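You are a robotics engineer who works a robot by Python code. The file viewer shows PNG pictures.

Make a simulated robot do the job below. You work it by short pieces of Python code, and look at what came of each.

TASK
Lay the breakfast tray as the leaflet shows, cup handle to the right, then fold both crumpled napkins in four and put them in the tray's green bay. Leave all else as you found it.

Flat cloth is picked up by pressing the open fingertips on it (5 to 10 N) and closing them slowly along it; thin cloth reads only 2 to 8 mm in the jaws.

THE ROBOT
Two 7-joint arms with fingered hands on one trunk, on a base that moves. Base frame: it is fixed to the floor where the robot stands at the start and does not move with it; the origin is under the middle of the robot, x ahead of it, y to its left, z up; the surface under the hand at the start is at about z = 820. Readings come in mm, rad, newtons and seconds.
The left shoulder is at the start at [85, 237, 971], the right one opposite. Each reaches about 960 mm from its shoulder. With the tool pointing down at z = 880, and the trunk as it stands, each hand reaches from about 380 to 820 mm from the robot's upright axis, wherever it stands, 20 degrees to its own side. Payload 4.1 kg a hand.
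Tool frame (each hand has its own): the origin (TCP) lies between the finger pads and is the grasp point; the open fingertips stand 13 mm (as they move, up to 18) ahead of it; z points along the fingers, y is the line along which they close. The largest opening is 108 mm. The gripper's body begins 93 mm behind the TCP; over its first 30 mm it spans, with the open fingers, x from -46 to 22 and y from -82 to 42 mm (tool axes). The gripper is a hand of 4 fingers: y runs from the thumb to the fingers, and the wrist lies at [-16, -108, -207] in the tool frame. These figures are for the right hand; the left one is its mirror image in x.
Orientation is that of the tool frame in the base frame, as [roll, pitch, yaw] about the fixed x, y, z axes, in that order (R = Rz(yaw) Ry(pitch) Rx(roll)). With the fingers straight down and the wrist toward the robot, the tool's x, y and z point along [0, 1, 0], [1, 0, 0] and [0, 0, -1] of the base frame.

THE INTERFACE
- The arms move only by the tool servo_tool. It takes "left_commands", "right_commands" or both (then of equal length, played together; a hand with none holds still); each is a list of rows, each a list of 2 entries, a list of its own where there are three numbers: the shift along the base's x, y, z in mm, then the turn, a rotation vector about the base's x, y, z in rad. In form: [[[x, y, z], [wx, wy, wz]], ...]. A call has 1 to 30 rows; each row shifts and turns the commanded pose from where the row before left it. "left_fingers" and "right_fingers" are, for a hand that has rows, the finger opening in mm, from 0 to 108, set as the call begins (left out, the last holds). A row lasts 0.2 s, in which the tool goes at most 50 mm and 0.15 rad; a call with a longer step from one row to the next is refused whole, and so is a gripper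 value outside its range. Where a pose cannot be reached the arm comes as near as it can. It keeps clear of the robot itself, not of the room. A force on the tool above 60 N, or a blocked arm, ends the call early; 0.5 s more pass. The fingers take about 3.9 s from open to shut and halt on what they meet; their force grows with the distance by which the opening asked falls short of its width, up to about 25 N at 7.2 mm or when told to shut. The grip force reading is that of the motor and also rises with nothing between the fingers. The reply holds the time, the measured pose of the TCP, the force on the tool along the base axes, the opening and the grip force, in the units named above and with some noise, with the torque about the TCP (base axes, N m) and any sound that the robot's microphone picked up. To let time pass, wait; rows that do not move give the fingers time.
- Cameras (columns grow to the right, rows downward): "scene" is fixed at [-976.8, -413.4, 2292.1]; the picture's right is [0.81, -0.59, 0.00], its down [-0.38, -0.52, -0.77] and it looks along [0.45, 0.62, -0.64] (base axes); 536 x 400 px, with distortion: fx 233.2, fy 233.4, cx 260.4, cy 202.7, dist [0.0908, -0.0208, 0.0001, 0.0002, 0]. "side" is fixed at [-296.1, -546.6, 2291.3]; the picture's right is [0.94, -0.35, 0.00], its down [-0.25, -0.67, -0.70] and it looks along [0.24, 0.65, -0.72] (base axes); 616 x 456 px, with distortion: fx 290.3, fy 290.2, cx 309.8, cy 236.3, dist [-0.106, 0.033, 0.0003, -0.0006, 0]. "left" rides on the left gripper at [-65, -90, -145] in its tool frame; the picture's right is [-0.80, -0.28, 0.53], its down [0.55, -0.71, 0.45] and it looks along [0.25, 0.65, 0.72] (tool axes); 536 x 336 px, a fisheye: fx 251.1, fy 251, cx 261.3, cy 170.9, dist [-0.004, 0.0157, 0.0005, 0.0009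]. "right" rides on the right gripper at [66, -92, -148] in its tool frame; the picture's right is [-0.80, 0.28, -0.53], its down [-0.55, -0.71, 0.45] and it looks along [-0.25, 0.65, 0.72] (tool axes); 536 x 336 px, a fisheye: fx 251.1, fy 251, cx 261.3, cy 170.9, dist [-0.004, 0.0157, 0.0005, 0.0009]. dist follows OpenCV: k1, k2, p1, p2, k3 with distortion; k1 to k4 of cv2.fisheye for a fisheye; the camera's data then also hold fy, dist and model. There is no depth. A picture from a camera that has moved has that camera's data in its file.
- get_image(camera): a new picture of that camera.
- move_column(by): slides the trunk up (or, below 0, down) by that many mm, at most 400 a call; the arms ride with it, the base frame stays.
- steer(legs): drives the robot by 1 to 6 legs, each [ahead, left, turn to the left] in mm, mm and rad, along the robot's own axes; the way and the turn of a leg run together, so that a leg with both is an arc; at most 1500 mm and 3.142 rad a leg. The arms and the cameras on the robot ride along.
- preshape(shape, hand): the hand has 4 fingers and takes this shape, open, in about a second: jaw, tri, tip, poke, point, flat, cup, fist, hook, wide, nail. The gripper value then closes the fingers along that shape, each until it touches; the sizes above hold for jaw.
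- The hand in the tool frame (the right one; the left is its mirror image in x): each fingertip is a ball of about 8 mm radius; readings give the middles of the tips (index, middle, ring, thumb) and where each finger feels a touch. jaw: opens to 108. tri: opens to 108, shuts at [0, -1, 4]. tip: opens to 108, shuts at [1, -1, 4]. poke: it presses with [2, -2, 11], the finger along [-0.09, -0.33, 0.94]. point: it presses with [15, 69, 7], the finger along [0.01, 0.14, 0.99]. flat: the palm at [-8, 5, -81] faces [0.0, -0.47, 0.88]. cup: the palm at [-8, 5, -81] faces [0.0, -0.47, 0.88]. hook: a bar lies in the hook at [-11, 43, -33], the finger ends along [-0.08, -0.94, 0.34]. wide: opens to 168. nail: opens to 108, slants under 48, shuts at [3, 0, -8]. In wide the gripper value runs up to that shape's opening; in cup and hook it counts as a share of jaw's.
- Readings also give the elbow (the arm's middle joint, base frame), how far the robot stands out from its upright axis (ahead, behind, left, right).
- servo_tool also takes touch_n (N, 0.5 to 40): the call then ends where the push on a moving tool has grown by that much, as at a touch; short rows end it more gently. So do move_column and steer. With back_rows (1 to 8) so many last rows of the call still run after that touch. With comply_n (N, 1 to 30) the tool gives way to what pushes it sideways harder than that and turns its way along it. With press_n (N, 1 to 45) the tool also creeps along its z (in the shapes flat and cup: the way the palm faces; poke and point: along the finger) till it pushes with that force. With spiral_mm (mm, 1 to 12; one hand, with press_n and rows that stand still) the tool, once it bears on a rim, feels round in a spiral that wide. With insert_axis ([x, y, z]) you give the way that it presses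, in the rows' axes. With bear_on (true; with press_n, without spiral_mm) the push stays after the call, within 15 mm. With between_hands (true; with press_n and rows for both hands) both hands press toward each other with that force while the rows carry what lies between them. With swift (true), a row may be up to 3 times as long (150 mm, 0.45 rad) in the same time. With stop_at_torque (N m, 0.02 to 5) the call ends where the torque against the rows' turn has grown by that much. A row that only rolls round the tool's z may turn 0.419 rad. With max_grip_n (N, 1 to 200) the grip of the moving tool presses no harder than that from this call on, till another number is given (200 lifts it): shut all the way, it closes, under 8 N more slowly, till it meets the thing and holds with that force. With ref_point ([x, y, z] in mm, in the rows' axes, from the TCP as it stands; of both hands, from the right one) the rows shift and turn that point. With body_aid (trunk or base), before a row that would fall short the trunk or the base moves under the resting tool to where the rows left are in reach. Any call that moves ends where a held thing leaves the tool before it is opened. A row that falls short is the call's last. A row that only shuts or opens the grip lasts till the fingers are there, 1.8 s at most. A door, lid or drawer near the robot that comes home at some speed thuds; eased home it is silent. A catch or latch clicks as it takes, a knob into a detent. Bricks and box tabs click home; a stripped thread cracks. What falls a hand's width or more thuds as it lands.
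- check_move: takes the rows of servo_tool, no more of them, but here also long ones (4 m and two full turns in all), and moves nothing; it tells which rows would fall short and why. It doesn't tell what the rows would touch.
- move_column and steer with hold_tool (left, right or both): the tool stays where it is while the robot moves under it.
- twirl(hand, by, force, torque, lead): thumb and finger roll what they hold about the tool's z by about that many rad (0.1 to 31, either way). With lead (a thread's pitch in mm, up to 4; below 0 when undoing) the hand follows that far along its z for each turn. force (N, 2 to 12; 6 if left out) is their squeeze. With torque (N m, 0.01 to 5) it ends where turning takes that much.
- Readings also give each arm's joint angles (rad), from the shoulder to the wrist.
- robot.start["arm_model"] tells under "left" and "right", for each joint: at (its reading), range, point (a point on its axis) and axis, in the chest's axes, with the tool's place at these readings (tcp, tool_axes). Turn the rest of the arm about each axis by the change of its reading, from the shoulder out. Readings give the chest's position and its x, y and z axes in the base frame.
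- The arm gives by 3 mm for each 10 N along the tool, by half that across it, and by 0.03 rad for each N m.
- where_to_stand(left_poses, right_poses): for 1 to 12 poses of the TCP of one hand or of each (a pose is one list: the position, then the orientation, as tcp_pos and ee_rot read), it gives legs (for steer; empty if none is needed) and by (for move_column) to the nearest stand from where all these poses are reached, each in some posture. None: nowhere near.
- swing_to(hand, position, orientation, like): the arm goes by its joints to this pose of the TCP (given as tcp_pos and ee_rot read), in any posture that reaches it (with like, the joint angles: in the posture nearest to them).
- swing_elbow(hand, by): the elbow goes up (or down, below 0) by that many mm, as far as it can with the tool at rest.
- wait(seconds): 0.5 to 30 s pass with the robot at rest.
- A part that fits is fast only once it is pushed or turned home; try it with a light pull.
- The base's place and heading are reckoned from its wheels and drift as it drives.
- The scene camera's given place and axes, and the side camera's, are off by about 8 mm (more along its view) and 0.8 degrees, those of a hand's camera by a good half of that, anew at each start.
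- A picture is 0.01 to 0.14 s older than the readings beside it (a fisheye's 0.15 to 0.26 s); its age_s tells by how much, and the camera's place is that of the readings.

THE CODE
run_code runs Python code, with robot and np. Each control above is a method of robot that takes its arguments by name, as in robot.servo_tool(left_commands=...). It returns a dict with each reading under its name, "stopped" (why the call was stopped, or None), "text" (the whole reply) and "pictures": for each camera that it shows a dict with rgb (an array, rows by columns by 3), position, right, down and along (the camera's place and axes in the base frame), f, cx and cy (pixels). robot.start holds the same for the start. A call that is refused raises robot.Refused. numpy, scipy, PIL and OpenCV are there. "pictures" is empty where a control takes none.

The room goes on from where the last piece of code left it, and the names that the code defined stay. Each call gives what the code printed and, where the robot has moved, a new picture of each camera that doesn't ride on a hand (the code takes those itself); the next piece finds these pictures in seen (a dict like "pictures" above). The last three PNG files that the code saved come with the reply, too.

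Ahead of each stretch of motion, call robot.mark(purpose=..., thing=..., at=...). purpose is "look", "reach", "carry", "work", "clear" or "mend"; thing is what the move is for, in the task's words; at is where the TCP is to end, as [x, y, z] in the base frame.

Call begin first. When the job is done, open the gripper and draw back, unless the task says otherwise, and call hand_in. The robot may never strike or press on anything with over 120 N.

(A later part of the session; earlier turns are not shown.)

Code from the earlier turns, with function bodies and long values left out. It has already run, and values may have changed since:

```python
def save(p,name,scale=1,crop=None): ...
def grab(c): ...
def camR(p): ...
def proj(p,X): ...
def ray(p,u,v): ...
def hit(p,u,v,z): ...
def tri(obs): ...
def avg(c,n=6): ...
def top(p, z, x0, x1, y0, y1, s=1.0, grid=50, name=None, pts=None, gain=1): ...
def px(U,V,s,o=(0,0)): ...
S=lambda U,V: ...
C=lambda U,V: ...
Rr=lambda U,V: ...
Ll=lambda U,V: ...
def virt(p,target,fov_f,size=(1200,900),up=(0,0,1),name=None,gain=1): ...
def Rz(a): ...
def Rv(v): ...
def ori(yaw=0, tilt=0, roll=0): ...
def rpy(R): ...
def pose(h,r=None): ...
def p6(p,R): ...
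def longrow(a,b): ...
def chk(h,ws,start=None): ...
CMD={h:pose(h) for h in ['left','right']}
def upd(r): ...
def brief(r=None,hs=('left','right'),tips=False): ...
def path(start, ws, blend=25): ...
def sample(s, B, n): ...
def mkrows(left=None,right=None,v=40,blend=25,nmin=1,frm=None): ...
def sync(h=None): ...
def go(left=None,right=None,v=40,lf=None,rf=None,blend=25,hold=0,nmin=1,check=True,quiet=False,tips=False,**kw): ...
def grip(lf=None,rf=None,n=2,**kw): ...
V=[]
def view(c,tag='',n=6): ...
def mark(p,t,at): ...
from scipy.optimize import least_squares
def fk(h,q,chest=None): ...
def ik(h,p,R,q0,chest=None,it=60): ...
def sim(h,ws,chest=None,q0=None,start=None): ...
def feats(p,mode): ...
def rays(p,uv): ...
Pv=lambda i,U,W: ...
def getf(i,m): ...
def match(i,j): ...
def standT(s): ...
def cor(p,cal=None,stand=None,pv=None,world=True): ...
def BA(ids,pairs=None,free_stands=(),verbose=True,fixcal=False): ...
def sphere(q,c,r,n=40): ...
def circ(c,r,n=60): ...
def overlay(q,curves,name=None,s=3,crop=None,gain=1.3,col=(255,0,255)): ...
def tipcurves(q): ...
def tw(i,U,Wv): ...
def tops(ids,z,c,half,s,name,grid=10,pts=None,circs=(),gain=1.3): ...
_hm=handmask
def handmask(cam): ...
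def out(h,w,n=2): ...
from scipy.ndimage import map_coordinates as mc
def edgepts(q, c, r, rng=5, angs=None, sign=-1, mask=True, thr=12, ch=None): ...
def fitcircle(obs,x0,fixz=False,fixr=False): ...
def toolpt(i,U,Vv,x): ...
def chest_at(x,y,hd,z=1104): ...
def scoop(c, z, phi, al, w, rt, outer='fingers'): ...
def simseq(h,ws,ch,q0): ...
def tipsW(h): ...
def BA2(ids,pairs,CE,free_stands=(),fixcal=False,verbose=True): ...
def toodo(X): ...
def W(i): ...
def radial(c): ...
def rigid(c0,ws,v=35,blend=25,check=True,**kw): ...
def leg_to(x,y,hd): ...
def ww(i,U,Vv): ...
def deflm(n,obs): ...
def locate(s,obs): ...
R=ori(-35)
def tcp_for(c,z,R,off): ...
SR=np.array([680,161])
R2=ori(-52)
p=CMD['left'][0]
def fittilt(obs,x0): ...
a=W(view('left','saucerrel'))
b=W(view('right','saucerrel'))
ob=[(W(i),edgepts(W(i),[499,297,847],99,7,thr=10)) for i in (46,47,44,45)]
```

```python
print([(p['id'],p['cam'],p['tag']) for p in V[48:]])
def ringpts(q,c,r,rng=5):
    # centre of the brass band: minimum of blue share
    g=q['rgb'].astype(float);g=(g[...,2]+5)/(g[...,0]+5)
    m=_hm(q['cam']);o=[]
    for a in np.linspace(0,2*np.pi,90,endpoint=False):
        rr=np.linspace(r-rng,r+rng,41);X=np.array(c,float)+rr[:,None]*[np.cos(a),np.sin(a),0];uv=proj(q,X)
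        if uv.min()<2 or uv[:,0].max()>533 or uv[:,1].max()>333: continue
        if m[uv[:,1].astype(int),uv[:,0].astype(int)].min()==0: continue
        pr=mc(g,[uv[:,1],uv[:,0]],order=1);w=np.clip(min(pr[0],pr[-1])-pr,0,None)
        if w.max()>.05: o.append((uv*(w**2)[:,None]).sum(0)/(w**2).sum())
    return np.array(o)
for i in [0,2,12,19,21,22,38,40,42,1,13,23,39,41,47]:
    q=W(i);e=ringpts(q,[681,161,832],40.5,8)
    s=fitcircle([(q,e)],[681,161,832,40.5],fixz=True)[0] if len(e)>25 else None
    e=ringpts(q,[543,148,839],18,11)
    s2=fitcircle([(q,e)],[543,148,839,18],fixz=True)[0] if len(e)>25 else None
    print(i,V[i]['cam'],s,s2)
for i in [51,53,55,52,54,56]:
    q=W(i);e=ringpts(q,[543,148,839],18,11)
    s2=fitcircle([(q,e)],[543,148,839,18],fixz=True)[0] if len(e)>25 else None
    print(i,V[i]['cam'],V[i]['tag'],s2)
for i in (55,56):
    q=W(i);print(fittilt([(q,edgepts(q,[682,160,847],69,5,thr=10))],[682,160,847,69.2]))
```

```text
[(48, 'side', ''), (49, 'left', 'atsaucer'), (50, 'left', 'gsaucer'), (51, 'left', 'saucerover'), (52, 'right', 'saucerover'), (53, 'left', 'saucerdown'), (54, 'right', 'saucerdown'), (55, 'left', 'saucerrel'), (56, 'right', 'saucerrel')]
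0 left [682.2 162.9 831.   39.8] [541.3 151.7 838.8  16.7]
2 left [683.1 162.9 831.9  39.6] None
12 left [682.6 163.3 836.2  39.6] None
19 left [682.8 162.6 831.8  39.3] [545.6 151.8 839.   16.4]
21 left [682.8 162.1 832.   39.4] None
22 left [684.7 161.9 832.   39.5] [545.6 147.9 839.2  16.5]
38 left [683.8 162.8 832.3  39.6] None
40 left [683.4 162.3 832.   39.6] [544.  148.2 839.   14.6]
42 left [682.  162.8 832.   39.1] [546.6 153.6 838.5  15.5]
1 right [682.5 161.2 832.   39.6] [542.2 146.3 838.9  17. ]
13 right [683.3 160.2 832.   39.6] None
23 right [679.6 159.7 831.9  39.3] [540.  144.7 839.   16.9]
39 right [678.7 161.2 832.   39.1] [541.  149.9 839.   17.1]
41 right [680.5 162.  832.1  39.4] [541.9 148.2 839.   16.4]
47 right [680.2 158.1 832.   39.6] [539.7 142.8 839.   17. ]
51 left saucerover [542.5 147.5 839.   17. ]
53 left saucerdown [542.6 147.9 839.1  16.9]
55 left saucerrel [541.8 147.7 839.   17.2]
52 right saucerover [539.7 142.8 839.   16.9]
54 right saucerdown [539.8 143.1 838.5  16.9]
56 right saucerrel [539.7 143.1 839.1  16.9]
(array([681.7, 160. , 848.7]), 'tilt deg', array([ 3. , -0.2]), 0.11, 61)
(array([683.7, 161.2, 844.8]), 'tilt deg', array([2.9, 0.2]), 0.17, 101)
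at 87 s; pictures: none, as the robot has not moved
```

```python
mark('mend','saucer',[684,161,848])
upd(robot.preshape(shape='tri',hand='left'))
R3=ori(-40)
go(left=[([681,160,880],R3),([681,160,853],R3)],lf=30,v=10,blend=5,hold=3,max_grip_n=10,tips=True)
rows=[[[0,0,0],[0,0,0]]]*4+[[[.7,.1,0],[0,0,0]]]*5+[[[0,0,0],[0,0,0]]]*2
upd(robot.servo_tool(left_commands=rows,press_n=5));sync('left');brief(hs=['left'],tips=True)
a=W(view('left','saucerpress'));b=W(view('right','saucerpress'))
ob=[(q,edgepts(q,[682,161,846],69,6,thr=10)) for q in (a,b)];print('saucer',fittilt(ob,[682,161,846,69.2]),[fittilt([o],[682,161,846,69.2]) for o in ob])
overlay(b,[circ(np.r_[SR,845],69,120)],'b.png',s=4,crop=(0,0,300,220));
```

```text
t 91.0 stopped: None | base [18.3, 301.3, 0.174] chest z 1204.5
  left [679.6 161.6 852.8] rot [ -0.3  -0.  -40. ] F [-1.6, 1.2, 4.0] T [0.12, 0.02, 0.17] w 30.3 g 0.1 q [1.374, 0.129, -1.524, 1.333, 0.881, -0.817, 0.885] elb [439.0, 540.0, 1125.0]
    tips [[-8.5, 23.2, 4.6], [9.6, 23.4, 4.4], [26.1, -7.6, -59.1], [1.3, -24.3, 2.8]]
   > left_mean force: [-1.29, 1.27, 3.75]
   > right_mean force: [-0.67, 1.2, 0.23]
   > left joints allow a turn about the tool's z of: [1.047, -1.222]
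  err left [-1.4  1.6 -0.2] [-0.004  0.003  0.   ]
t 93.7 stopped: None | base [18.3, 301.3, 0.174] chest z 1204.5
  left [682.5 161.8 850.8] rot [ -0.3  -0.  -40. ] F [-0.6, 0.9, 7.3] T [0.16, 0.17, 0.08] w 30.4 g 0.0 q [1.372, 0.122, -1.524, 1.314, 0.89, -0.808, 0.871] elb [439.0, 538.0, 1124.0]
    tips [[-8.7, 22.2, 4.2], [9.6, 23.4, 4.4], [26.1, -7.6, -59.1], [1.3, -24.3, 2.8]]
   > left_mean force: [-0.96, 1.24, 5.76]
   > left_touch: [-, -, -, [-1.2, -27.3, 13.2]]
   > right_mean force: [-0.65, 1.18, 0.21]
   > left joints allow a turn about the tool's z of: [1.047, -1.222]
saucer (array([681.4, 159.7, 844.3]), 'tilt deg', array([-0.3,  0.1]), 0.19, 118) [(array([681.8, 159.2, 844.2]), 'tilt deg', array([-0.9, -0.6]), 0.11, 50), (array([682.4, 160.5, 843. ]), 'tilt deg', array([-0.6, -0.2]), 0.17, 68)]
at 94 s; pictures: scene, side, b.png
```

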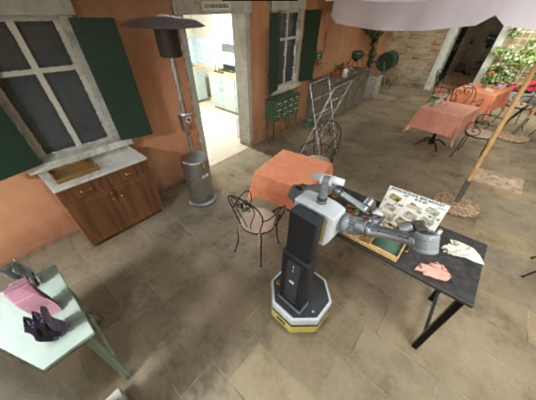

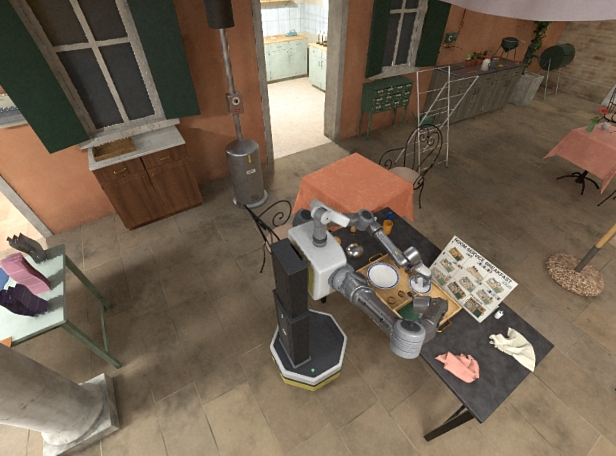

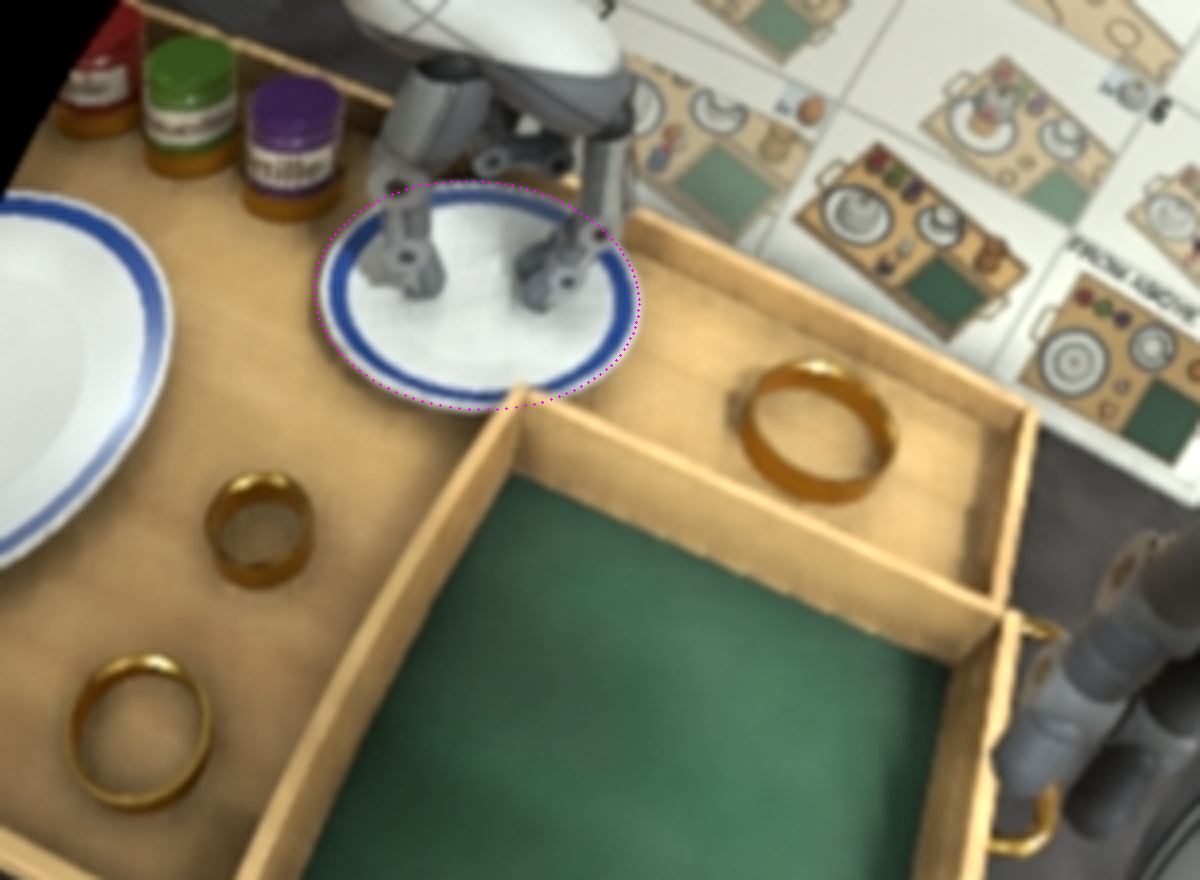

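```python
CU=np.array([647.5,740])
mark('reach','cup',[647.5,740,868])
go(left=[([682,162,930],R3),([640,500,960],ori(30)),([647.5,740,950],ori(85)),([647.5,740,915],ori(85))],lf=98,v=45,tips=True)
a=W(view('left','overcup'));overlay(a,[circ(np.r_[CU,878],38.5,80)],'a.png',s=2.5)
tops([a,24,46],878,(655,742),70,3.5,'c.png',20,circs=[(647.5,740,38.5)],pts=[(702,757)])
```

```text
t 98.1 stopped: None | base [18.3, 301.3, 0.174] chest z 1204.4
  left [648.2 740.4 914.7] rot [ 0.2 -0.  85.2] F [0.4, 1.8, 3.9] T [-0.55, 0.22, 0.11] w 99.8 g 0.1 q [1.243, 0.927, -1.398, 1.688, 1.002, -1.777, 2.346] elb [337.0, 819.0, 1181.0]
    tips [[-9.7, 57.2, 4.8], [9.0, 56.7, 3.9], [26.1, -7.6, -59.1], [6.5, -57.1, 3.0]]
   > left joints allow a turn about the tool's z of: [1.92, -0.873]
  err left [ 0.7  0.4 -0.3] [0.001 0.004 0.004]
at 98 s; pictures: scene, side, a.png, c.png
```

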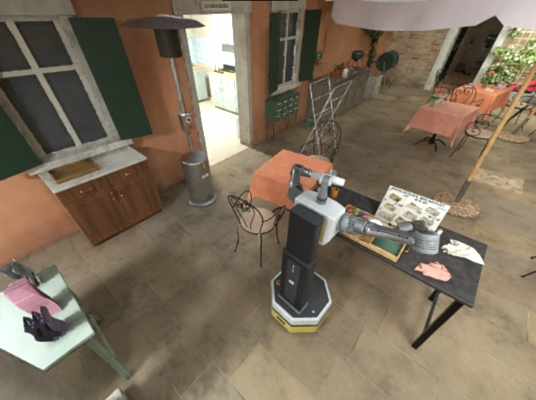

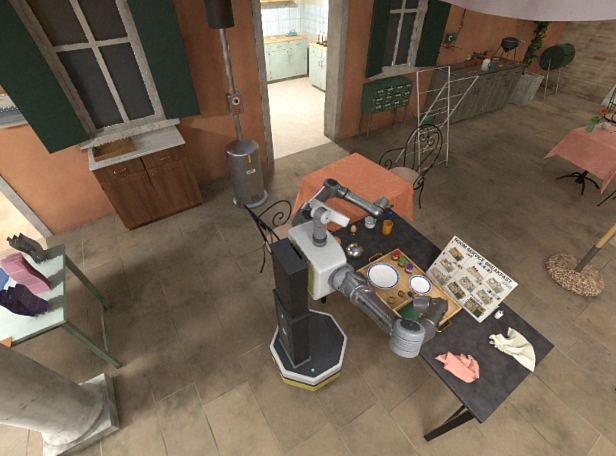

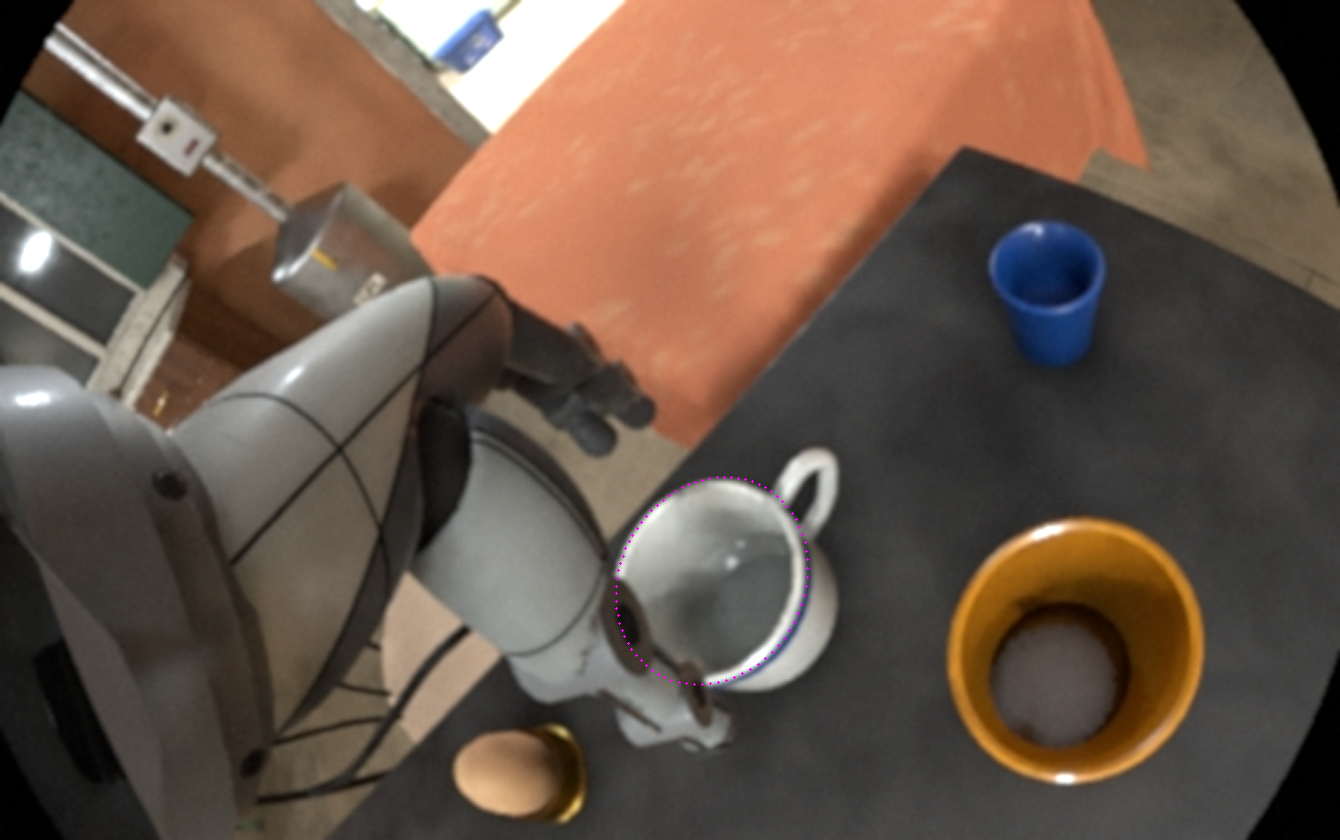

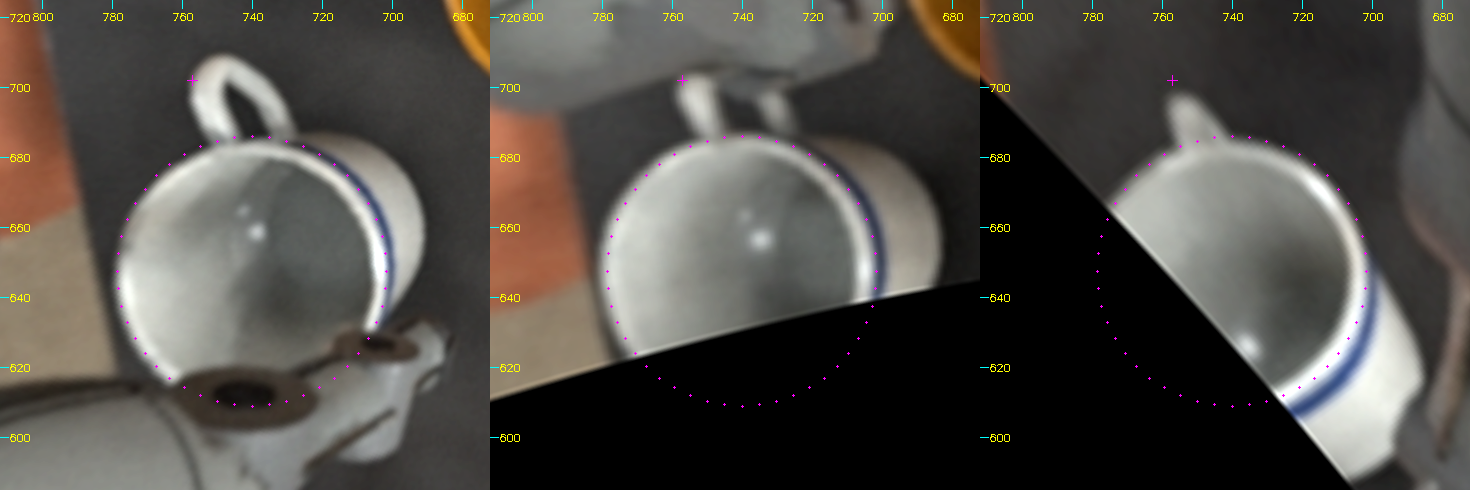

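```python
CU=np.array([646.7,740.3]);R=ori(85)
go(left=[(tcp_for(CU,867,R,(1,0)),R)],lf=92,v=20,tips=True)
grip(lf=58,n=1,max_grip_n=12)
a=W(view('left','gcup'));overlay(a,[circ(np.r_[CU,878],38.5,80)],'a.png',s=2.5);
```

```text
t 99.4 stopped: None | base [18.3, 301.3, 0.174] chest z 1204.4
  left [648.4 740.9 866.7] rot [ 0.2 -0.  85.2] F [-1.0, 1.7, 2.8] T [-0.39, -0.03, -0.15] w 93.0 g 0.0 q [1.178, 0.885, -1.421, 1.634, 0.939, -1.721, 2.358] elb [338.0, 813.0, 1153.0]
    tips [[-8.8, 53.9, 5.0], [8.9, 53.5, 3.8], [27.3, -8.1, -60.3], [6.5, -53.2, 2.8]]
   > left joints allow a turn about the tool's z of: [1.745, -1.047]
  err left [ 0.7  0.7 -0.3] [0.001 0.004 0.004]
t 100.9 stopped: None | base [18.3, 301.3, 0.174] chest z 1204.4
  left [648.4 741.  866.7] rot [ 0.2 -0.  85.2] F [-0.6, 2.1, 3.1] T [-0.45, -0.04, -0.1] w 66.5 g 12.1 q [1.178, 0.885, -1.421, 1.634, 0.939, -1.721, 2.36] elb [338.0, 813.0, 1153.0]
    tips [[-9.3, 40.8, 4.2], [8.9, 42.4, 4.0], [27.0, -6.8, -66.4], [4.0, -40.7, 2.5]]
   > left_mean force: [-0.98, 1.7, 2.74]
   > left_touch: [[-8.1, 34.7, 4.3], [7.3, 37.8, 4.4], -, [3.1, -34.6, 2.2]]
   > right_mean force: [-1.07, 2.0, -0.2]
   > left joints allow a turn about the tool's z of: [1.745, -1.047]
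at 101 s; pictures: scene, side, a.png
```

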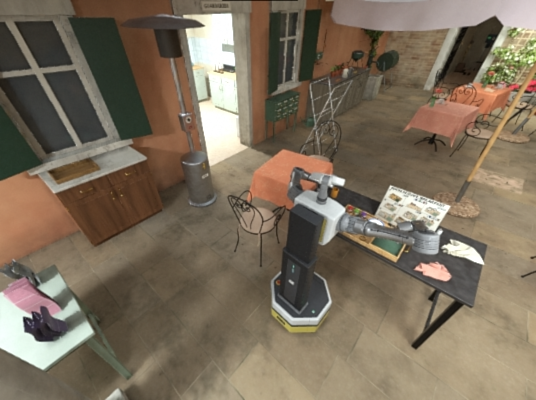

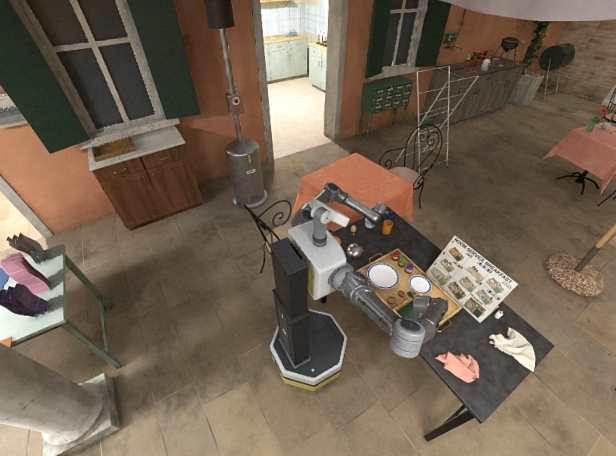

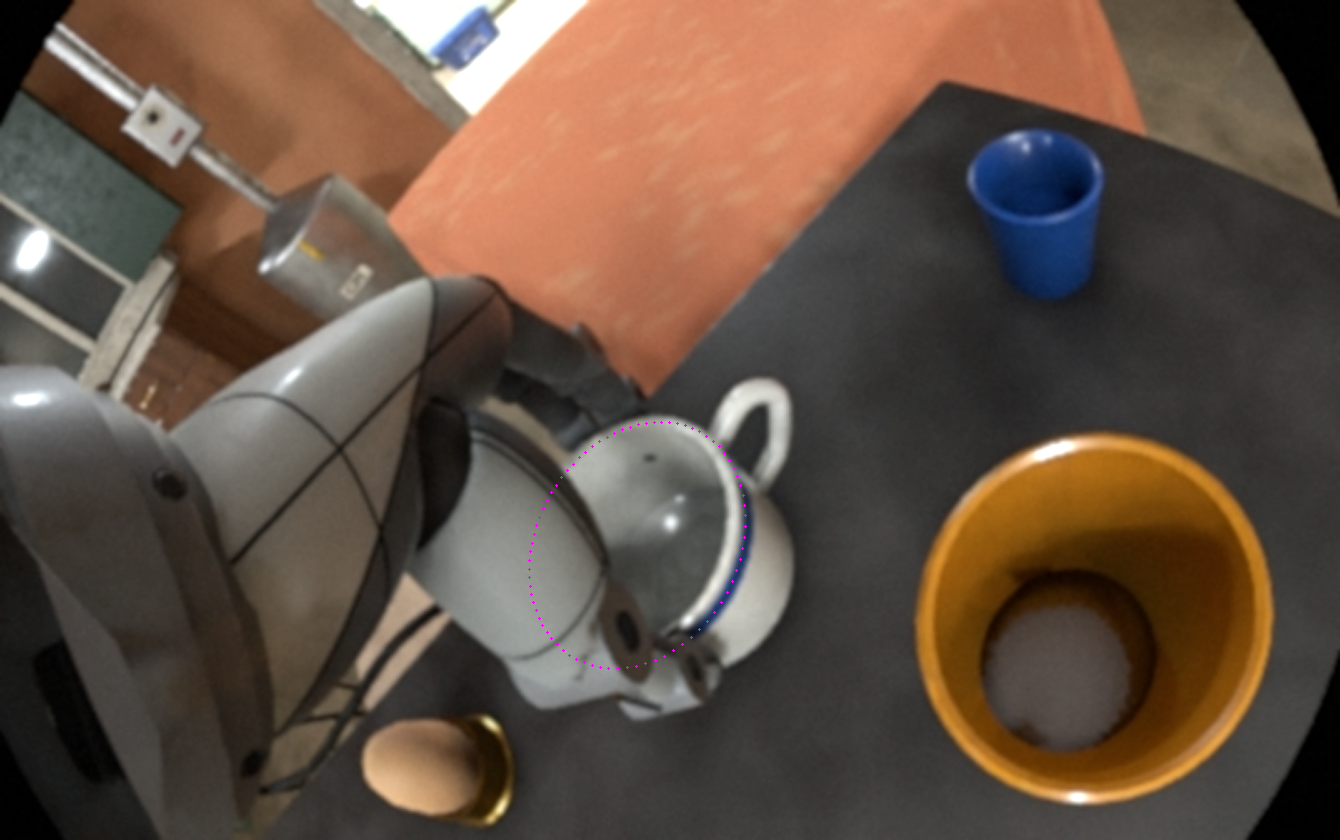

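```python
SC=np.array([681.6,159.8]);R2=ori(-9)
mark('carry','cup',np.r_[SC,883])
p=CMD['left'][0]
go(left=[(p+[-5,0,98],R),([630,480,965],ori(45)),(tcp_for(SC,955,R2,(2,1.5)),R2),(tcp_for(SC,900,R2,(2,1.5)),R2)],v=36,blend=25,tips=True)
a=W(view('left','cupover'));b=W(view('right','cupover'))
overlay(a,[circ(np.r_[SC,911],38.5,80),circ(np.r_[SC,844.3],69,80)],'a.png',s=2.5);overlay(b,[circ(np.r_[SC,911],38.5,80),circ(np.r_[SC,853],28,80),circ(np.r_[SC,844.3],69,80)],'b.png',s=5,crop=(0,0,260,180));
```

```text
t 106.0 stopped: None | base [18.3, 301.3, 0.174] chest z 1205.2
  left [679.7 157.6 899.3] rot [ 0.1  0.1 -9. ] F [-0.9, 1.3, -0.1] T [-0.13, 0.03, 0.04] w 65.8 g 11.6 q [1.52, 0.073, -1.585, 1.377, 0.827, -1.148, 1.534] elb [446.0, 505.0, 1173.0]
    tips [[-8.5, 40.3, 4.2], [9.1, 42.7, 5.3], [27.1, -3.8, -70.4], [4.0, -40.7, 2.5]]
   > left_touch: [[-7.6, 35.5, 3.9], [7.1, 38.1, 4.4], -, [3.8, -35.5, 2.5]]
   > left joints allow a turn about the tool's z of: [0.873, -0.698]
  err left [-0.1 -0.5 -0.7] [0.002 0.001 0.   ]
at 106 s; pictures: scene, side, a.png, b.png
```

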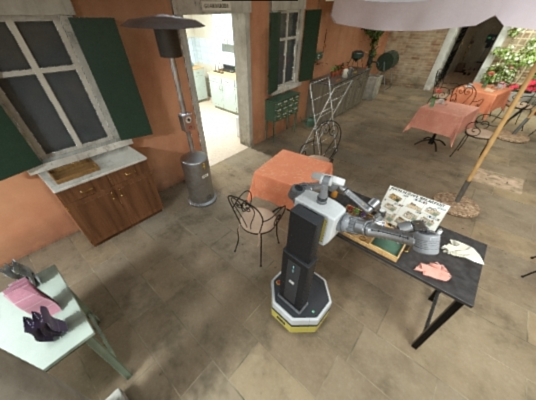

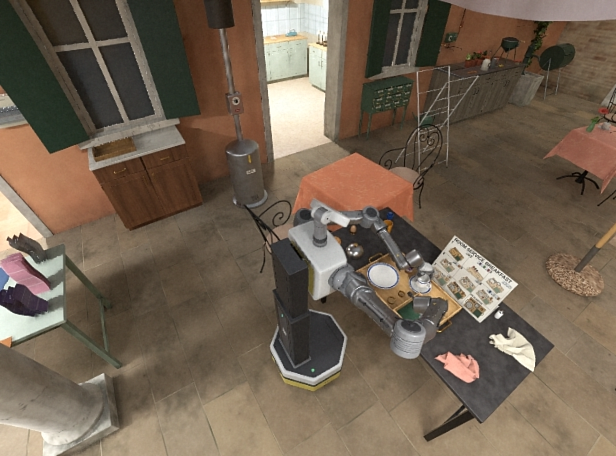

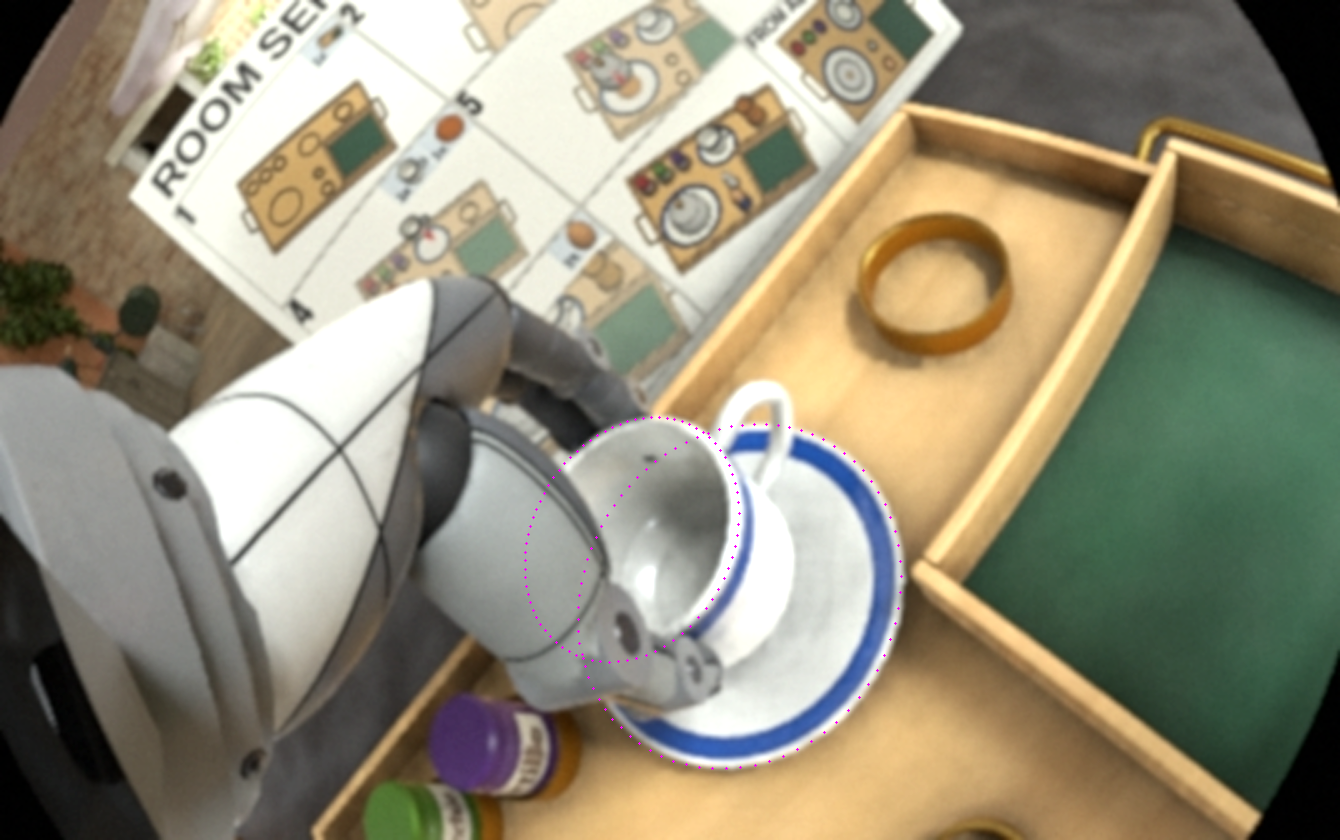

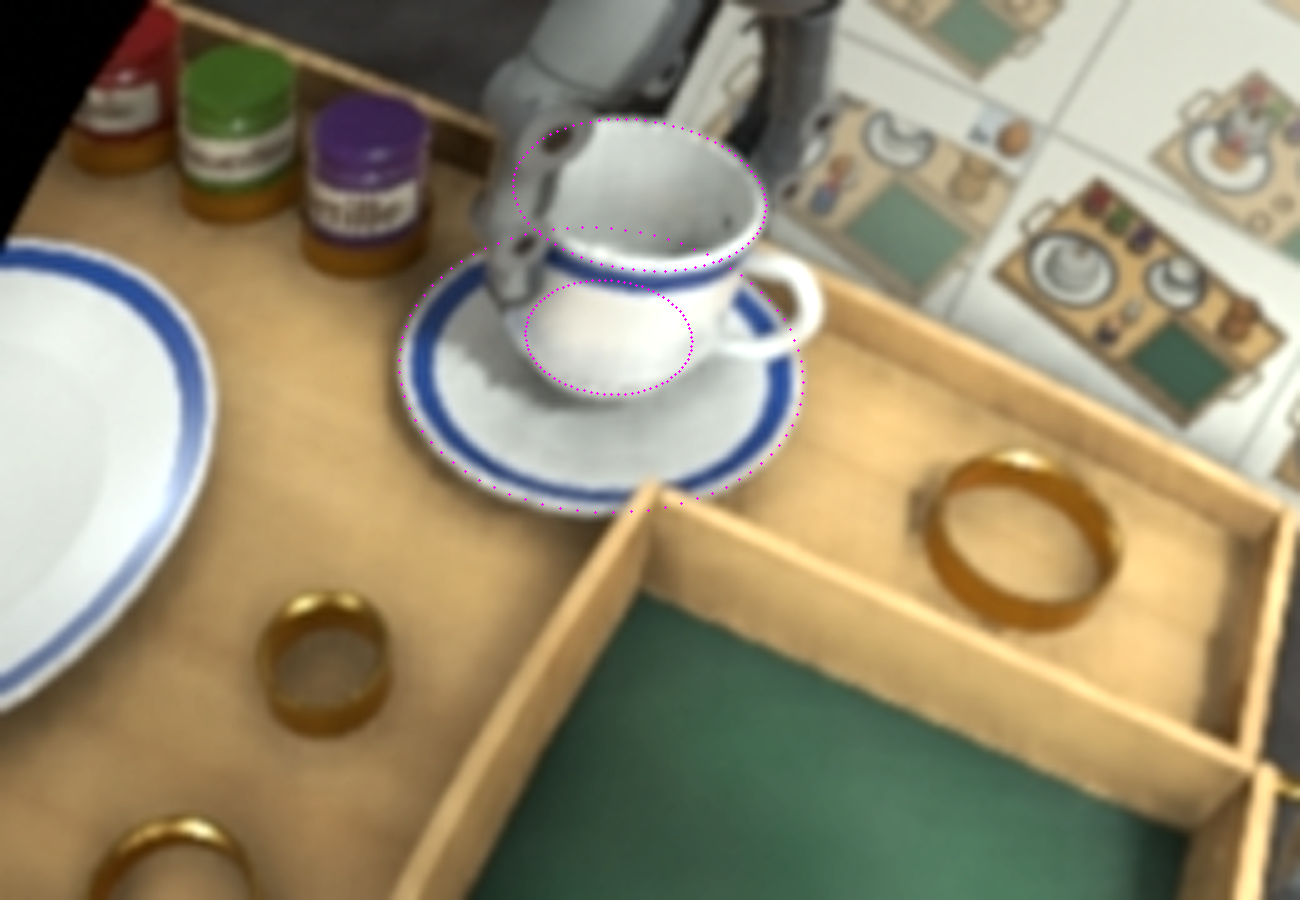

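```python
Xh,r=tri([(a,)+px(768,389,2.5),(b,)+px(803,275,5)]);print(Xh,r,np.degrees(np.arctan2(*(Xh[:2]-SC)[::-1])))
p=CMD['left'][0]
go(left=[([p[0],p[1],882.5],R2)],v=5,blend=2,touch_n=12,hold=1,tips=True)
b=W(view('right','cupdown'));overlay(b,[circ(np.r_[SC,895],38.5,80)],'b.png',s=5,crop=(0,0,260,180));
```

```text
[683.11431491  99.47302885 914.8412577 ] [array([-0.1, -0.4]), array([-0.2,  0.1])] -88.56207538915118
t 107.9 stopped: None | base [18.3, 301.3, 0.174] chest z 1205.2
  left [679.9 158.1 884.2] rot [ 0.  -0.2 -8.9] F [-1.6, 2.1, 6.9] T [-0.22, -0.16, 0.03] w 65.8 g 11.9 q [1.494, 0.061, -1.599, 1.354, 0.798, -1.133, 1.541] elb [444.0, 503.0, 1161.0]
    tips [[-8.5, 40.3, 4.2], [9.1, 42.7, 5.3], [27.1, -3.8, -70.4], [4.0, -40.7, 2.5]]
   > left_touch: [[-8.4, 34.4, 3.2], [7.1, 38.1, 3.8], -, [4.0, -35.1, 3.1]]
   > left joints allow a turn about the tool's z of: [0.873, -0.698]
  err left [0.1 0.  1.7] [-0.001 -0.004  0.002]
at 108 s; pictures: scene, side, b.png
```

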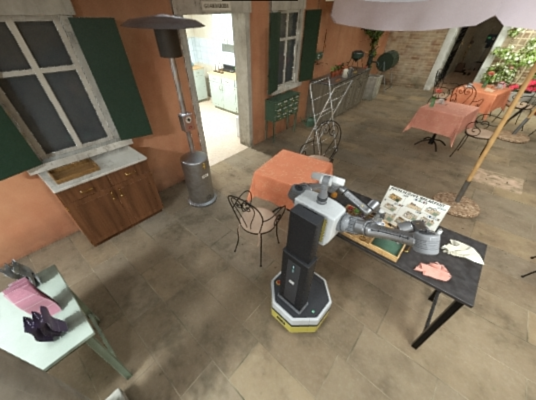

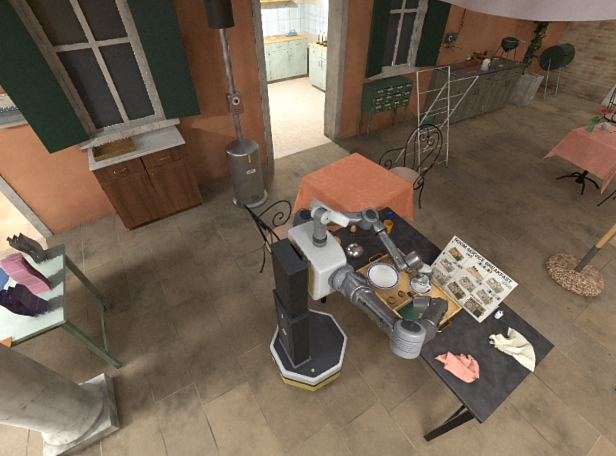

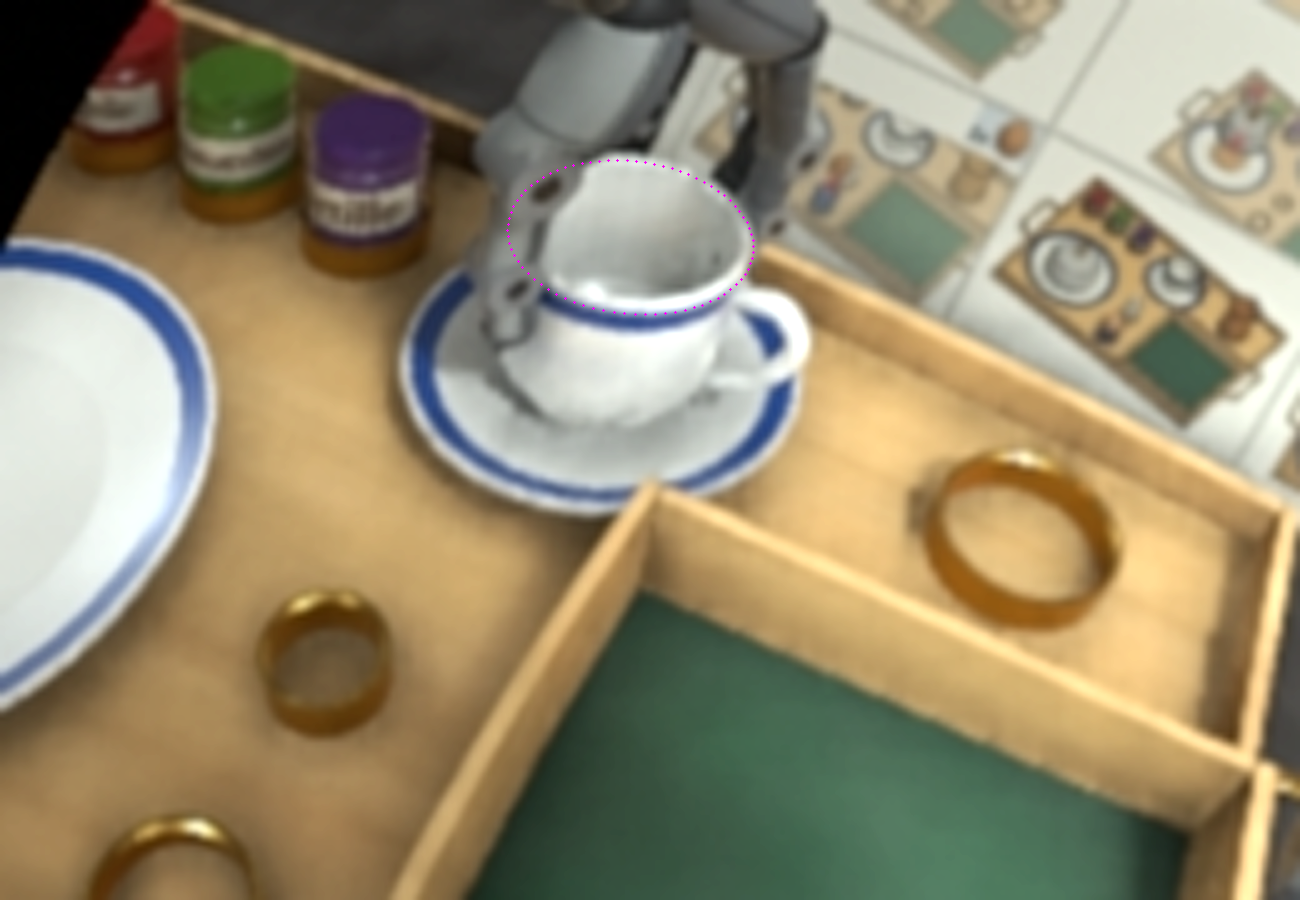

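```python
mark('clear','cup',[680,158,950])
out('left',90,1)
mark('reach','bread roll',[333,666,840])
p=CMD['left'][0]
for yw in (-45,-20,30): sim('left',[([p[0],p[1],950],R2),([333,666,950],ori(yw)),([333,666,840],ori(yw))])
go(left=[([p[0],p[1],950],R2),([450,480,970],ori(-30)),([335,660,940],ori(-45))],lf=104,v=45,tips=True)
a=W(view('left','overbun'));save(a,'a.png',2.5)
tops([a,7,20],843,(335,665),70,3.5,'c.png',20)
```

```text
left [680. 158. 950.] err 0.0 q [ 1.58  0.11 -1.52  1.42  0.89 -1.19  1.5 ] elbow [ 451.  507. 1202.] wrist [ 575.  191. 1157.]
left [333. 666. 950.] err 83.4 q [ 1.99  1.96 -2.55  2.49  1.13 -0.44  0.11] elbow [   0.  908. 1321.] wrist [ 283.  805. 1155.]
left [333. 666. 840.] err 0.0 q [ 1.09  1.68 -2.08  2.36 -0.07 -0.16  1.08] elbow [  83.  925. 1271.] wrist [ 268.  754. 1047.]
left [680. 158. 950.] err 0.0 q [ 1.58  0.11 -1.52  1.42  0.89 -1.19  1.5 ] elbow [ 451.  507. 1202.] wrist [ 575.  191. 1157.]
left [333. 666. 950.] err 119.0 q [ 1.79  1.99 -2.55  2.49  0.35 -0.56  1.03] elbow [ -15.  906. 1316.] wrist [ 253.  787. 1145.]
left [333. 666. 840.] err 0.0 q [ 1.36  1.61 -2.46  2.38 -0.53 -0.52  1.89] elbow [ 116.  920. 1285.] wrist [ 237.  718. 1047.]
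left [680. 158. 950.] err 0.0 q [ 1.58  0.11 -1.52  1.42  0.89 -1.19  1.5 ] elbow [ 451.  507. 1202.] wrist [ 575.  191. 1157.]
left [333. 666. 950.] err 111.8 q [-0.    0.71 -0.31  2.49  0.2  -1.99  1.06] elbow [ 33. 791. 911.] wrist [ 301.  671. 1081.]
left [333. 666. 840.] err 26.1 q [-0.23  0.1  -0.18  2.49 -0.23 -1.75  0.4 ] elbow [-19. 569. 828.] wrist [ 245.  628. 1028.]
NOT MOVED: left hand would fall short: row 13, 14, 15, 16, 17 (row 13: joint 3, 4 at its end (1 is at the shoulder); short by 11.0 mm and 0.017 rad; another posture of the arm reaches the last pose; with body_aid the robot looks for a place from which the rows are in reach)
left fingertips at the last pose, as now bent (base frame): [[367.0, 617.0, 934.0], [380.0, 629.0, 934.0], [349.0, 685.0, 999.0], [302.0, 702.0, 936.0]]
Traceback (most recent call last):
  File "code56", line 7, in <module>
    go(left=[([p[0],p[1],950],R2),([450,480,970],ori(-30)),([335,660,940],ori(-45))],lf=104,v=45,tips=True)
    ~~^^^^^^^^^^^^^^^^^^^^^^^^^^^^^^^^^^^^^^^^^^^^^^^^^^^^^^^^^^^^^^^^^^^^^^^^^^^^^^^^^^^^^^^^^^^^^^^^^^^^^
  File "code7", line 60, in go
    if 'short' in t: print('NOT MOVED:',t); raise RuntimeError('short')
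                                            ^^^^^^^^^^^^^^^^^^^^^^^^^^^
RuntimeError: short
at 110 s; pictures: scene, side
```

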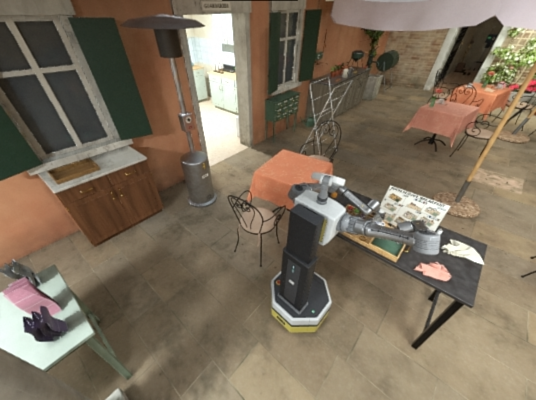

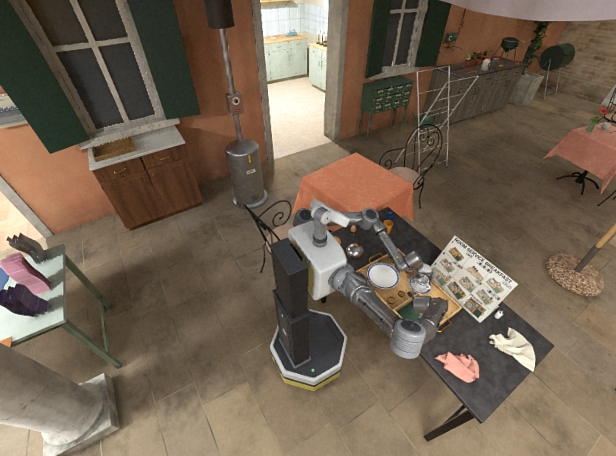

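```python
p=CMD['left'][0]
for yw,tl in [(-60,0),(-75,0),(-60,-12),(-45,-15)]:
    Rb=ori(yw,tl)
    t=chk('left',[([p[0],p[1],950],R2),([540,500,965],ori(-40)),([420,640,940],Rb),([345,666,895],Rb),([333,666,840],Rb)],CMD['left'])
    print(yw,tl,t.split('\n')[0][:250])
    sim('left',[([p[0],p[1],950],R2),([540,500,965],ori(-40)),([420,640,940],Rb),([345,666,895],Rb),([333,666,840],Rb)])
tops([7,20,4,48],843,(335,665),70,2.6,'c.png',20)
```

```text
-60 0 every row is in reach
left [680. 158. 950.] err 0.0 q [ 1.58  0.11 -1.52  1.42  0.89 -1.19  1.5 ] elbow [ 451.  507. 1202.] wrist [ 575.  191. 1157.]
left [540. 500. 965.] err 0.0 q [ 1.42  1.17 -1.63  2.3   0.91 -0.7   0.87] elbow [ 286.  858. 1264.] wrist [ 467.  582. 1172.]
left [420. 640. 940.] err 0.0 q [ 1.55  1.61 -1.92  2.42  1.6  -0.42 -0.26] elbow [ 135.  909. 1322.] wrist [ 380.  742. 1147.]
left [345. 666. 895.] err 12.3 q [ 1.42  1.75 -2.04  2.49  1.4  -0.33 -0.31] elbow [  77.  917. 1312.] wrist [ 308.  775. 1101.]
left [333. 666. 840.] err 0.0 q [ 1.19  1.67 -2.04  2.45  0.98 -0.21 -0.05] elbow [  95.  923. 1280.] wrist [ 293.  768. 1047.]
-75 0 every row is in reach
left [680. 158. 950.] err 0.0 q [ 1.58  0.11 -1.52  1.42  0.89 -1.19  1.5 ] elbow [ 451.  507. 1202.] wrist [ 575.  191. 1157.]
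left [540. 500. 965.] err 0.0 q [ 1.42  1.17 -1.63  2.3   0.91 -0.7   0.87] elbow [ 286.  858. 1264.] wrist [ 467.  582. 1172.]
left [420. 640. 940.] err 0.0 q [ 1.56  1.55 -1.84  2.32  2.04 -0.57 -0.8 ] elbow [ 158.  904. 1324.] wrist [ 408.  749. 1147.]
left [345. 666. 895.] err 0.0 q [ 1.45  1.69 -1.94  2.43  1.92 -0.48 -0.89] elbow [ 102.  915. 1314.] wrist [ 333.  775. 1102.]
left [333. 666. 840.] err 0.0 q [ 1.35  1.61 -2.03  2.4   1.76 -0.34 -0.86] elbow [ 126.  917. 1292.] wrist [ 321.  775. 1047.]
-60 -12 left hand would fall short: row 4 (row 4: joint 3, 4 at its end (1 is at the shoulder); short by 12.0 mm and 0.0 rad; another posture of the arm reaches the last pose; with body_aid the robot looks for a place from which the rows are in reach)
left [680. 158. 950.] err 0.0 q [ 1.58  0.11 -1.52  1.42  0.89 -1.19  1.5 ] elbow [ 451.  507. 1202.] wrist [ 575.  191. 1157.]
left [540. 500. 965.] err 0.0 q [ 1.42  1.17 -1.63  2.3   0.91 -0.7   0.87] elbow [ 286.  858. 1264.] wrist [ 467.  582. 1172.]
left [420. 640. 940.] err 0.0 q [ 1.58  1.52 -1.89  2.43  1.46 -0.65 -0.03] elbow [ 170.  900. 1324.] wrist [ 403.  702. 1165.]
left [345. 666. 895.] err 27.6 q [ 1.47  1.66 -2.05  2.49  1.17 -0.55  0.  ] elbow [ 111.  915. 1312.] wrist [ 337.  744. 1118.]
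left [333. 666. 840.] err 0.0 q [ 1.3   1.59 -2.09  2.48  0.86 -0.46  0.17] elbow [ 130.  919. 1281.] wrist [ 316.  728. 1065.]
-45 -15 left hand would fall short: row 4 (row 4: joint 3, 4 at its end (1 is at the shoulder); short by 34.0 mm and 0.0 rad; another posture of the arm reaches the last pose; with body_aid the robot looks for a place from which the rows are in reach)
left [680. 158. 950.] err 0.0 q [ 1.58  0.11 -1.52  1.42  0.89 -1.19  1.5 ] elbow [ 451.  507. 1202.] wrist [ 575.  191. 1157.]
left [540. 500. 965.] err 0.0 q [ 1.42  1.17 -1.63  2.3   0.91 -0.7   0.87] elbow [ 286.  858. 1264.] wrist [ 467.  582. 1172.]
left [420. 640. 940.] err 0.0 q [ 1.51  1.51 -1.83  2.47  1.24 -0.74  0.39] elbow [ 170.  903. 1313.] wrist [ 395.  687. 1168.]
left [345. 666. 895.] err 41.5 q [ 1.44  1.66 -2.06  2.49  0.92 -0.63  0.45] elbow [ 111.  916. 1307.] wrist [ 334.  736. 1119.]
left [333. 666. 840.] err 0.3 q [ 1.3   1.57 -2.13  2.49  0.6  -0.55  0.63] elbow [ 134.  918. 1278.] wrist [ 309.  714. 1068.]
at 110 s; pictures: scene, side, c.png
```

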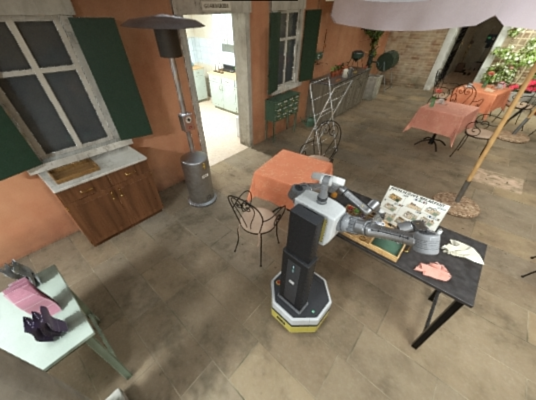

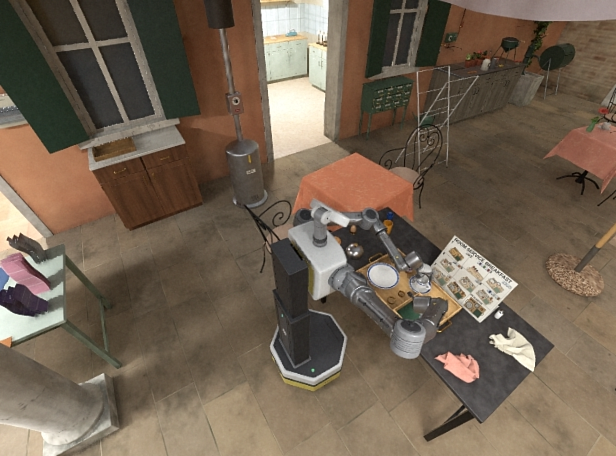

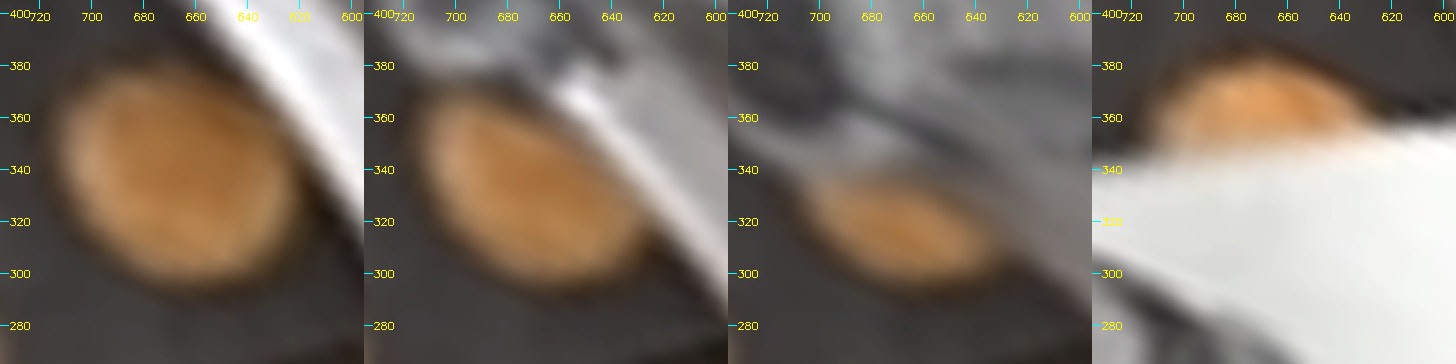

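```python
Rb=ori(-72)
go(left=[([p[0],p[1],950],R2),([540,500,965],ori(-40)),([420,640,945],Rb),([345,666,897],Rb)],lf=108,v=45,tips=True)
a=W(view('left','overbun'));save(a,'a.png',2.5)
tops([a,7,W(view('side'))],843,(335,665),70,3.5,'c.png',20)
```

```text
t 114.6 stopped: None | base [18.3, 301.3, 0.174] chest z 1205.4
  left [345.4 666.4 895.8] rot [  0.2  -0.1 -71.9] F [-0.6, 2.7, 2.3] T [-0.17, -0.06, 0.17] w 106.0 g 0.1 q [1.398, 1.712, -1.897, 2.468, 1.808, -0.457, -0.759] elb [91.0, 922.0, 1309.0]
    tips [[-8.8, 61.0, 3.8], [9.8, 61.0, 4.1], [26.8, -8.0, -60.5], [6.7, -60.3, 2.1]]
   > left joints allow a turn about the tool's z of: [2.793, 0.0]
  err left [ 0.4  0.4 -1.2] [-0.001 -0.003  0.002]
at 115 s; pictures: scene, side, a.png, c.png
```

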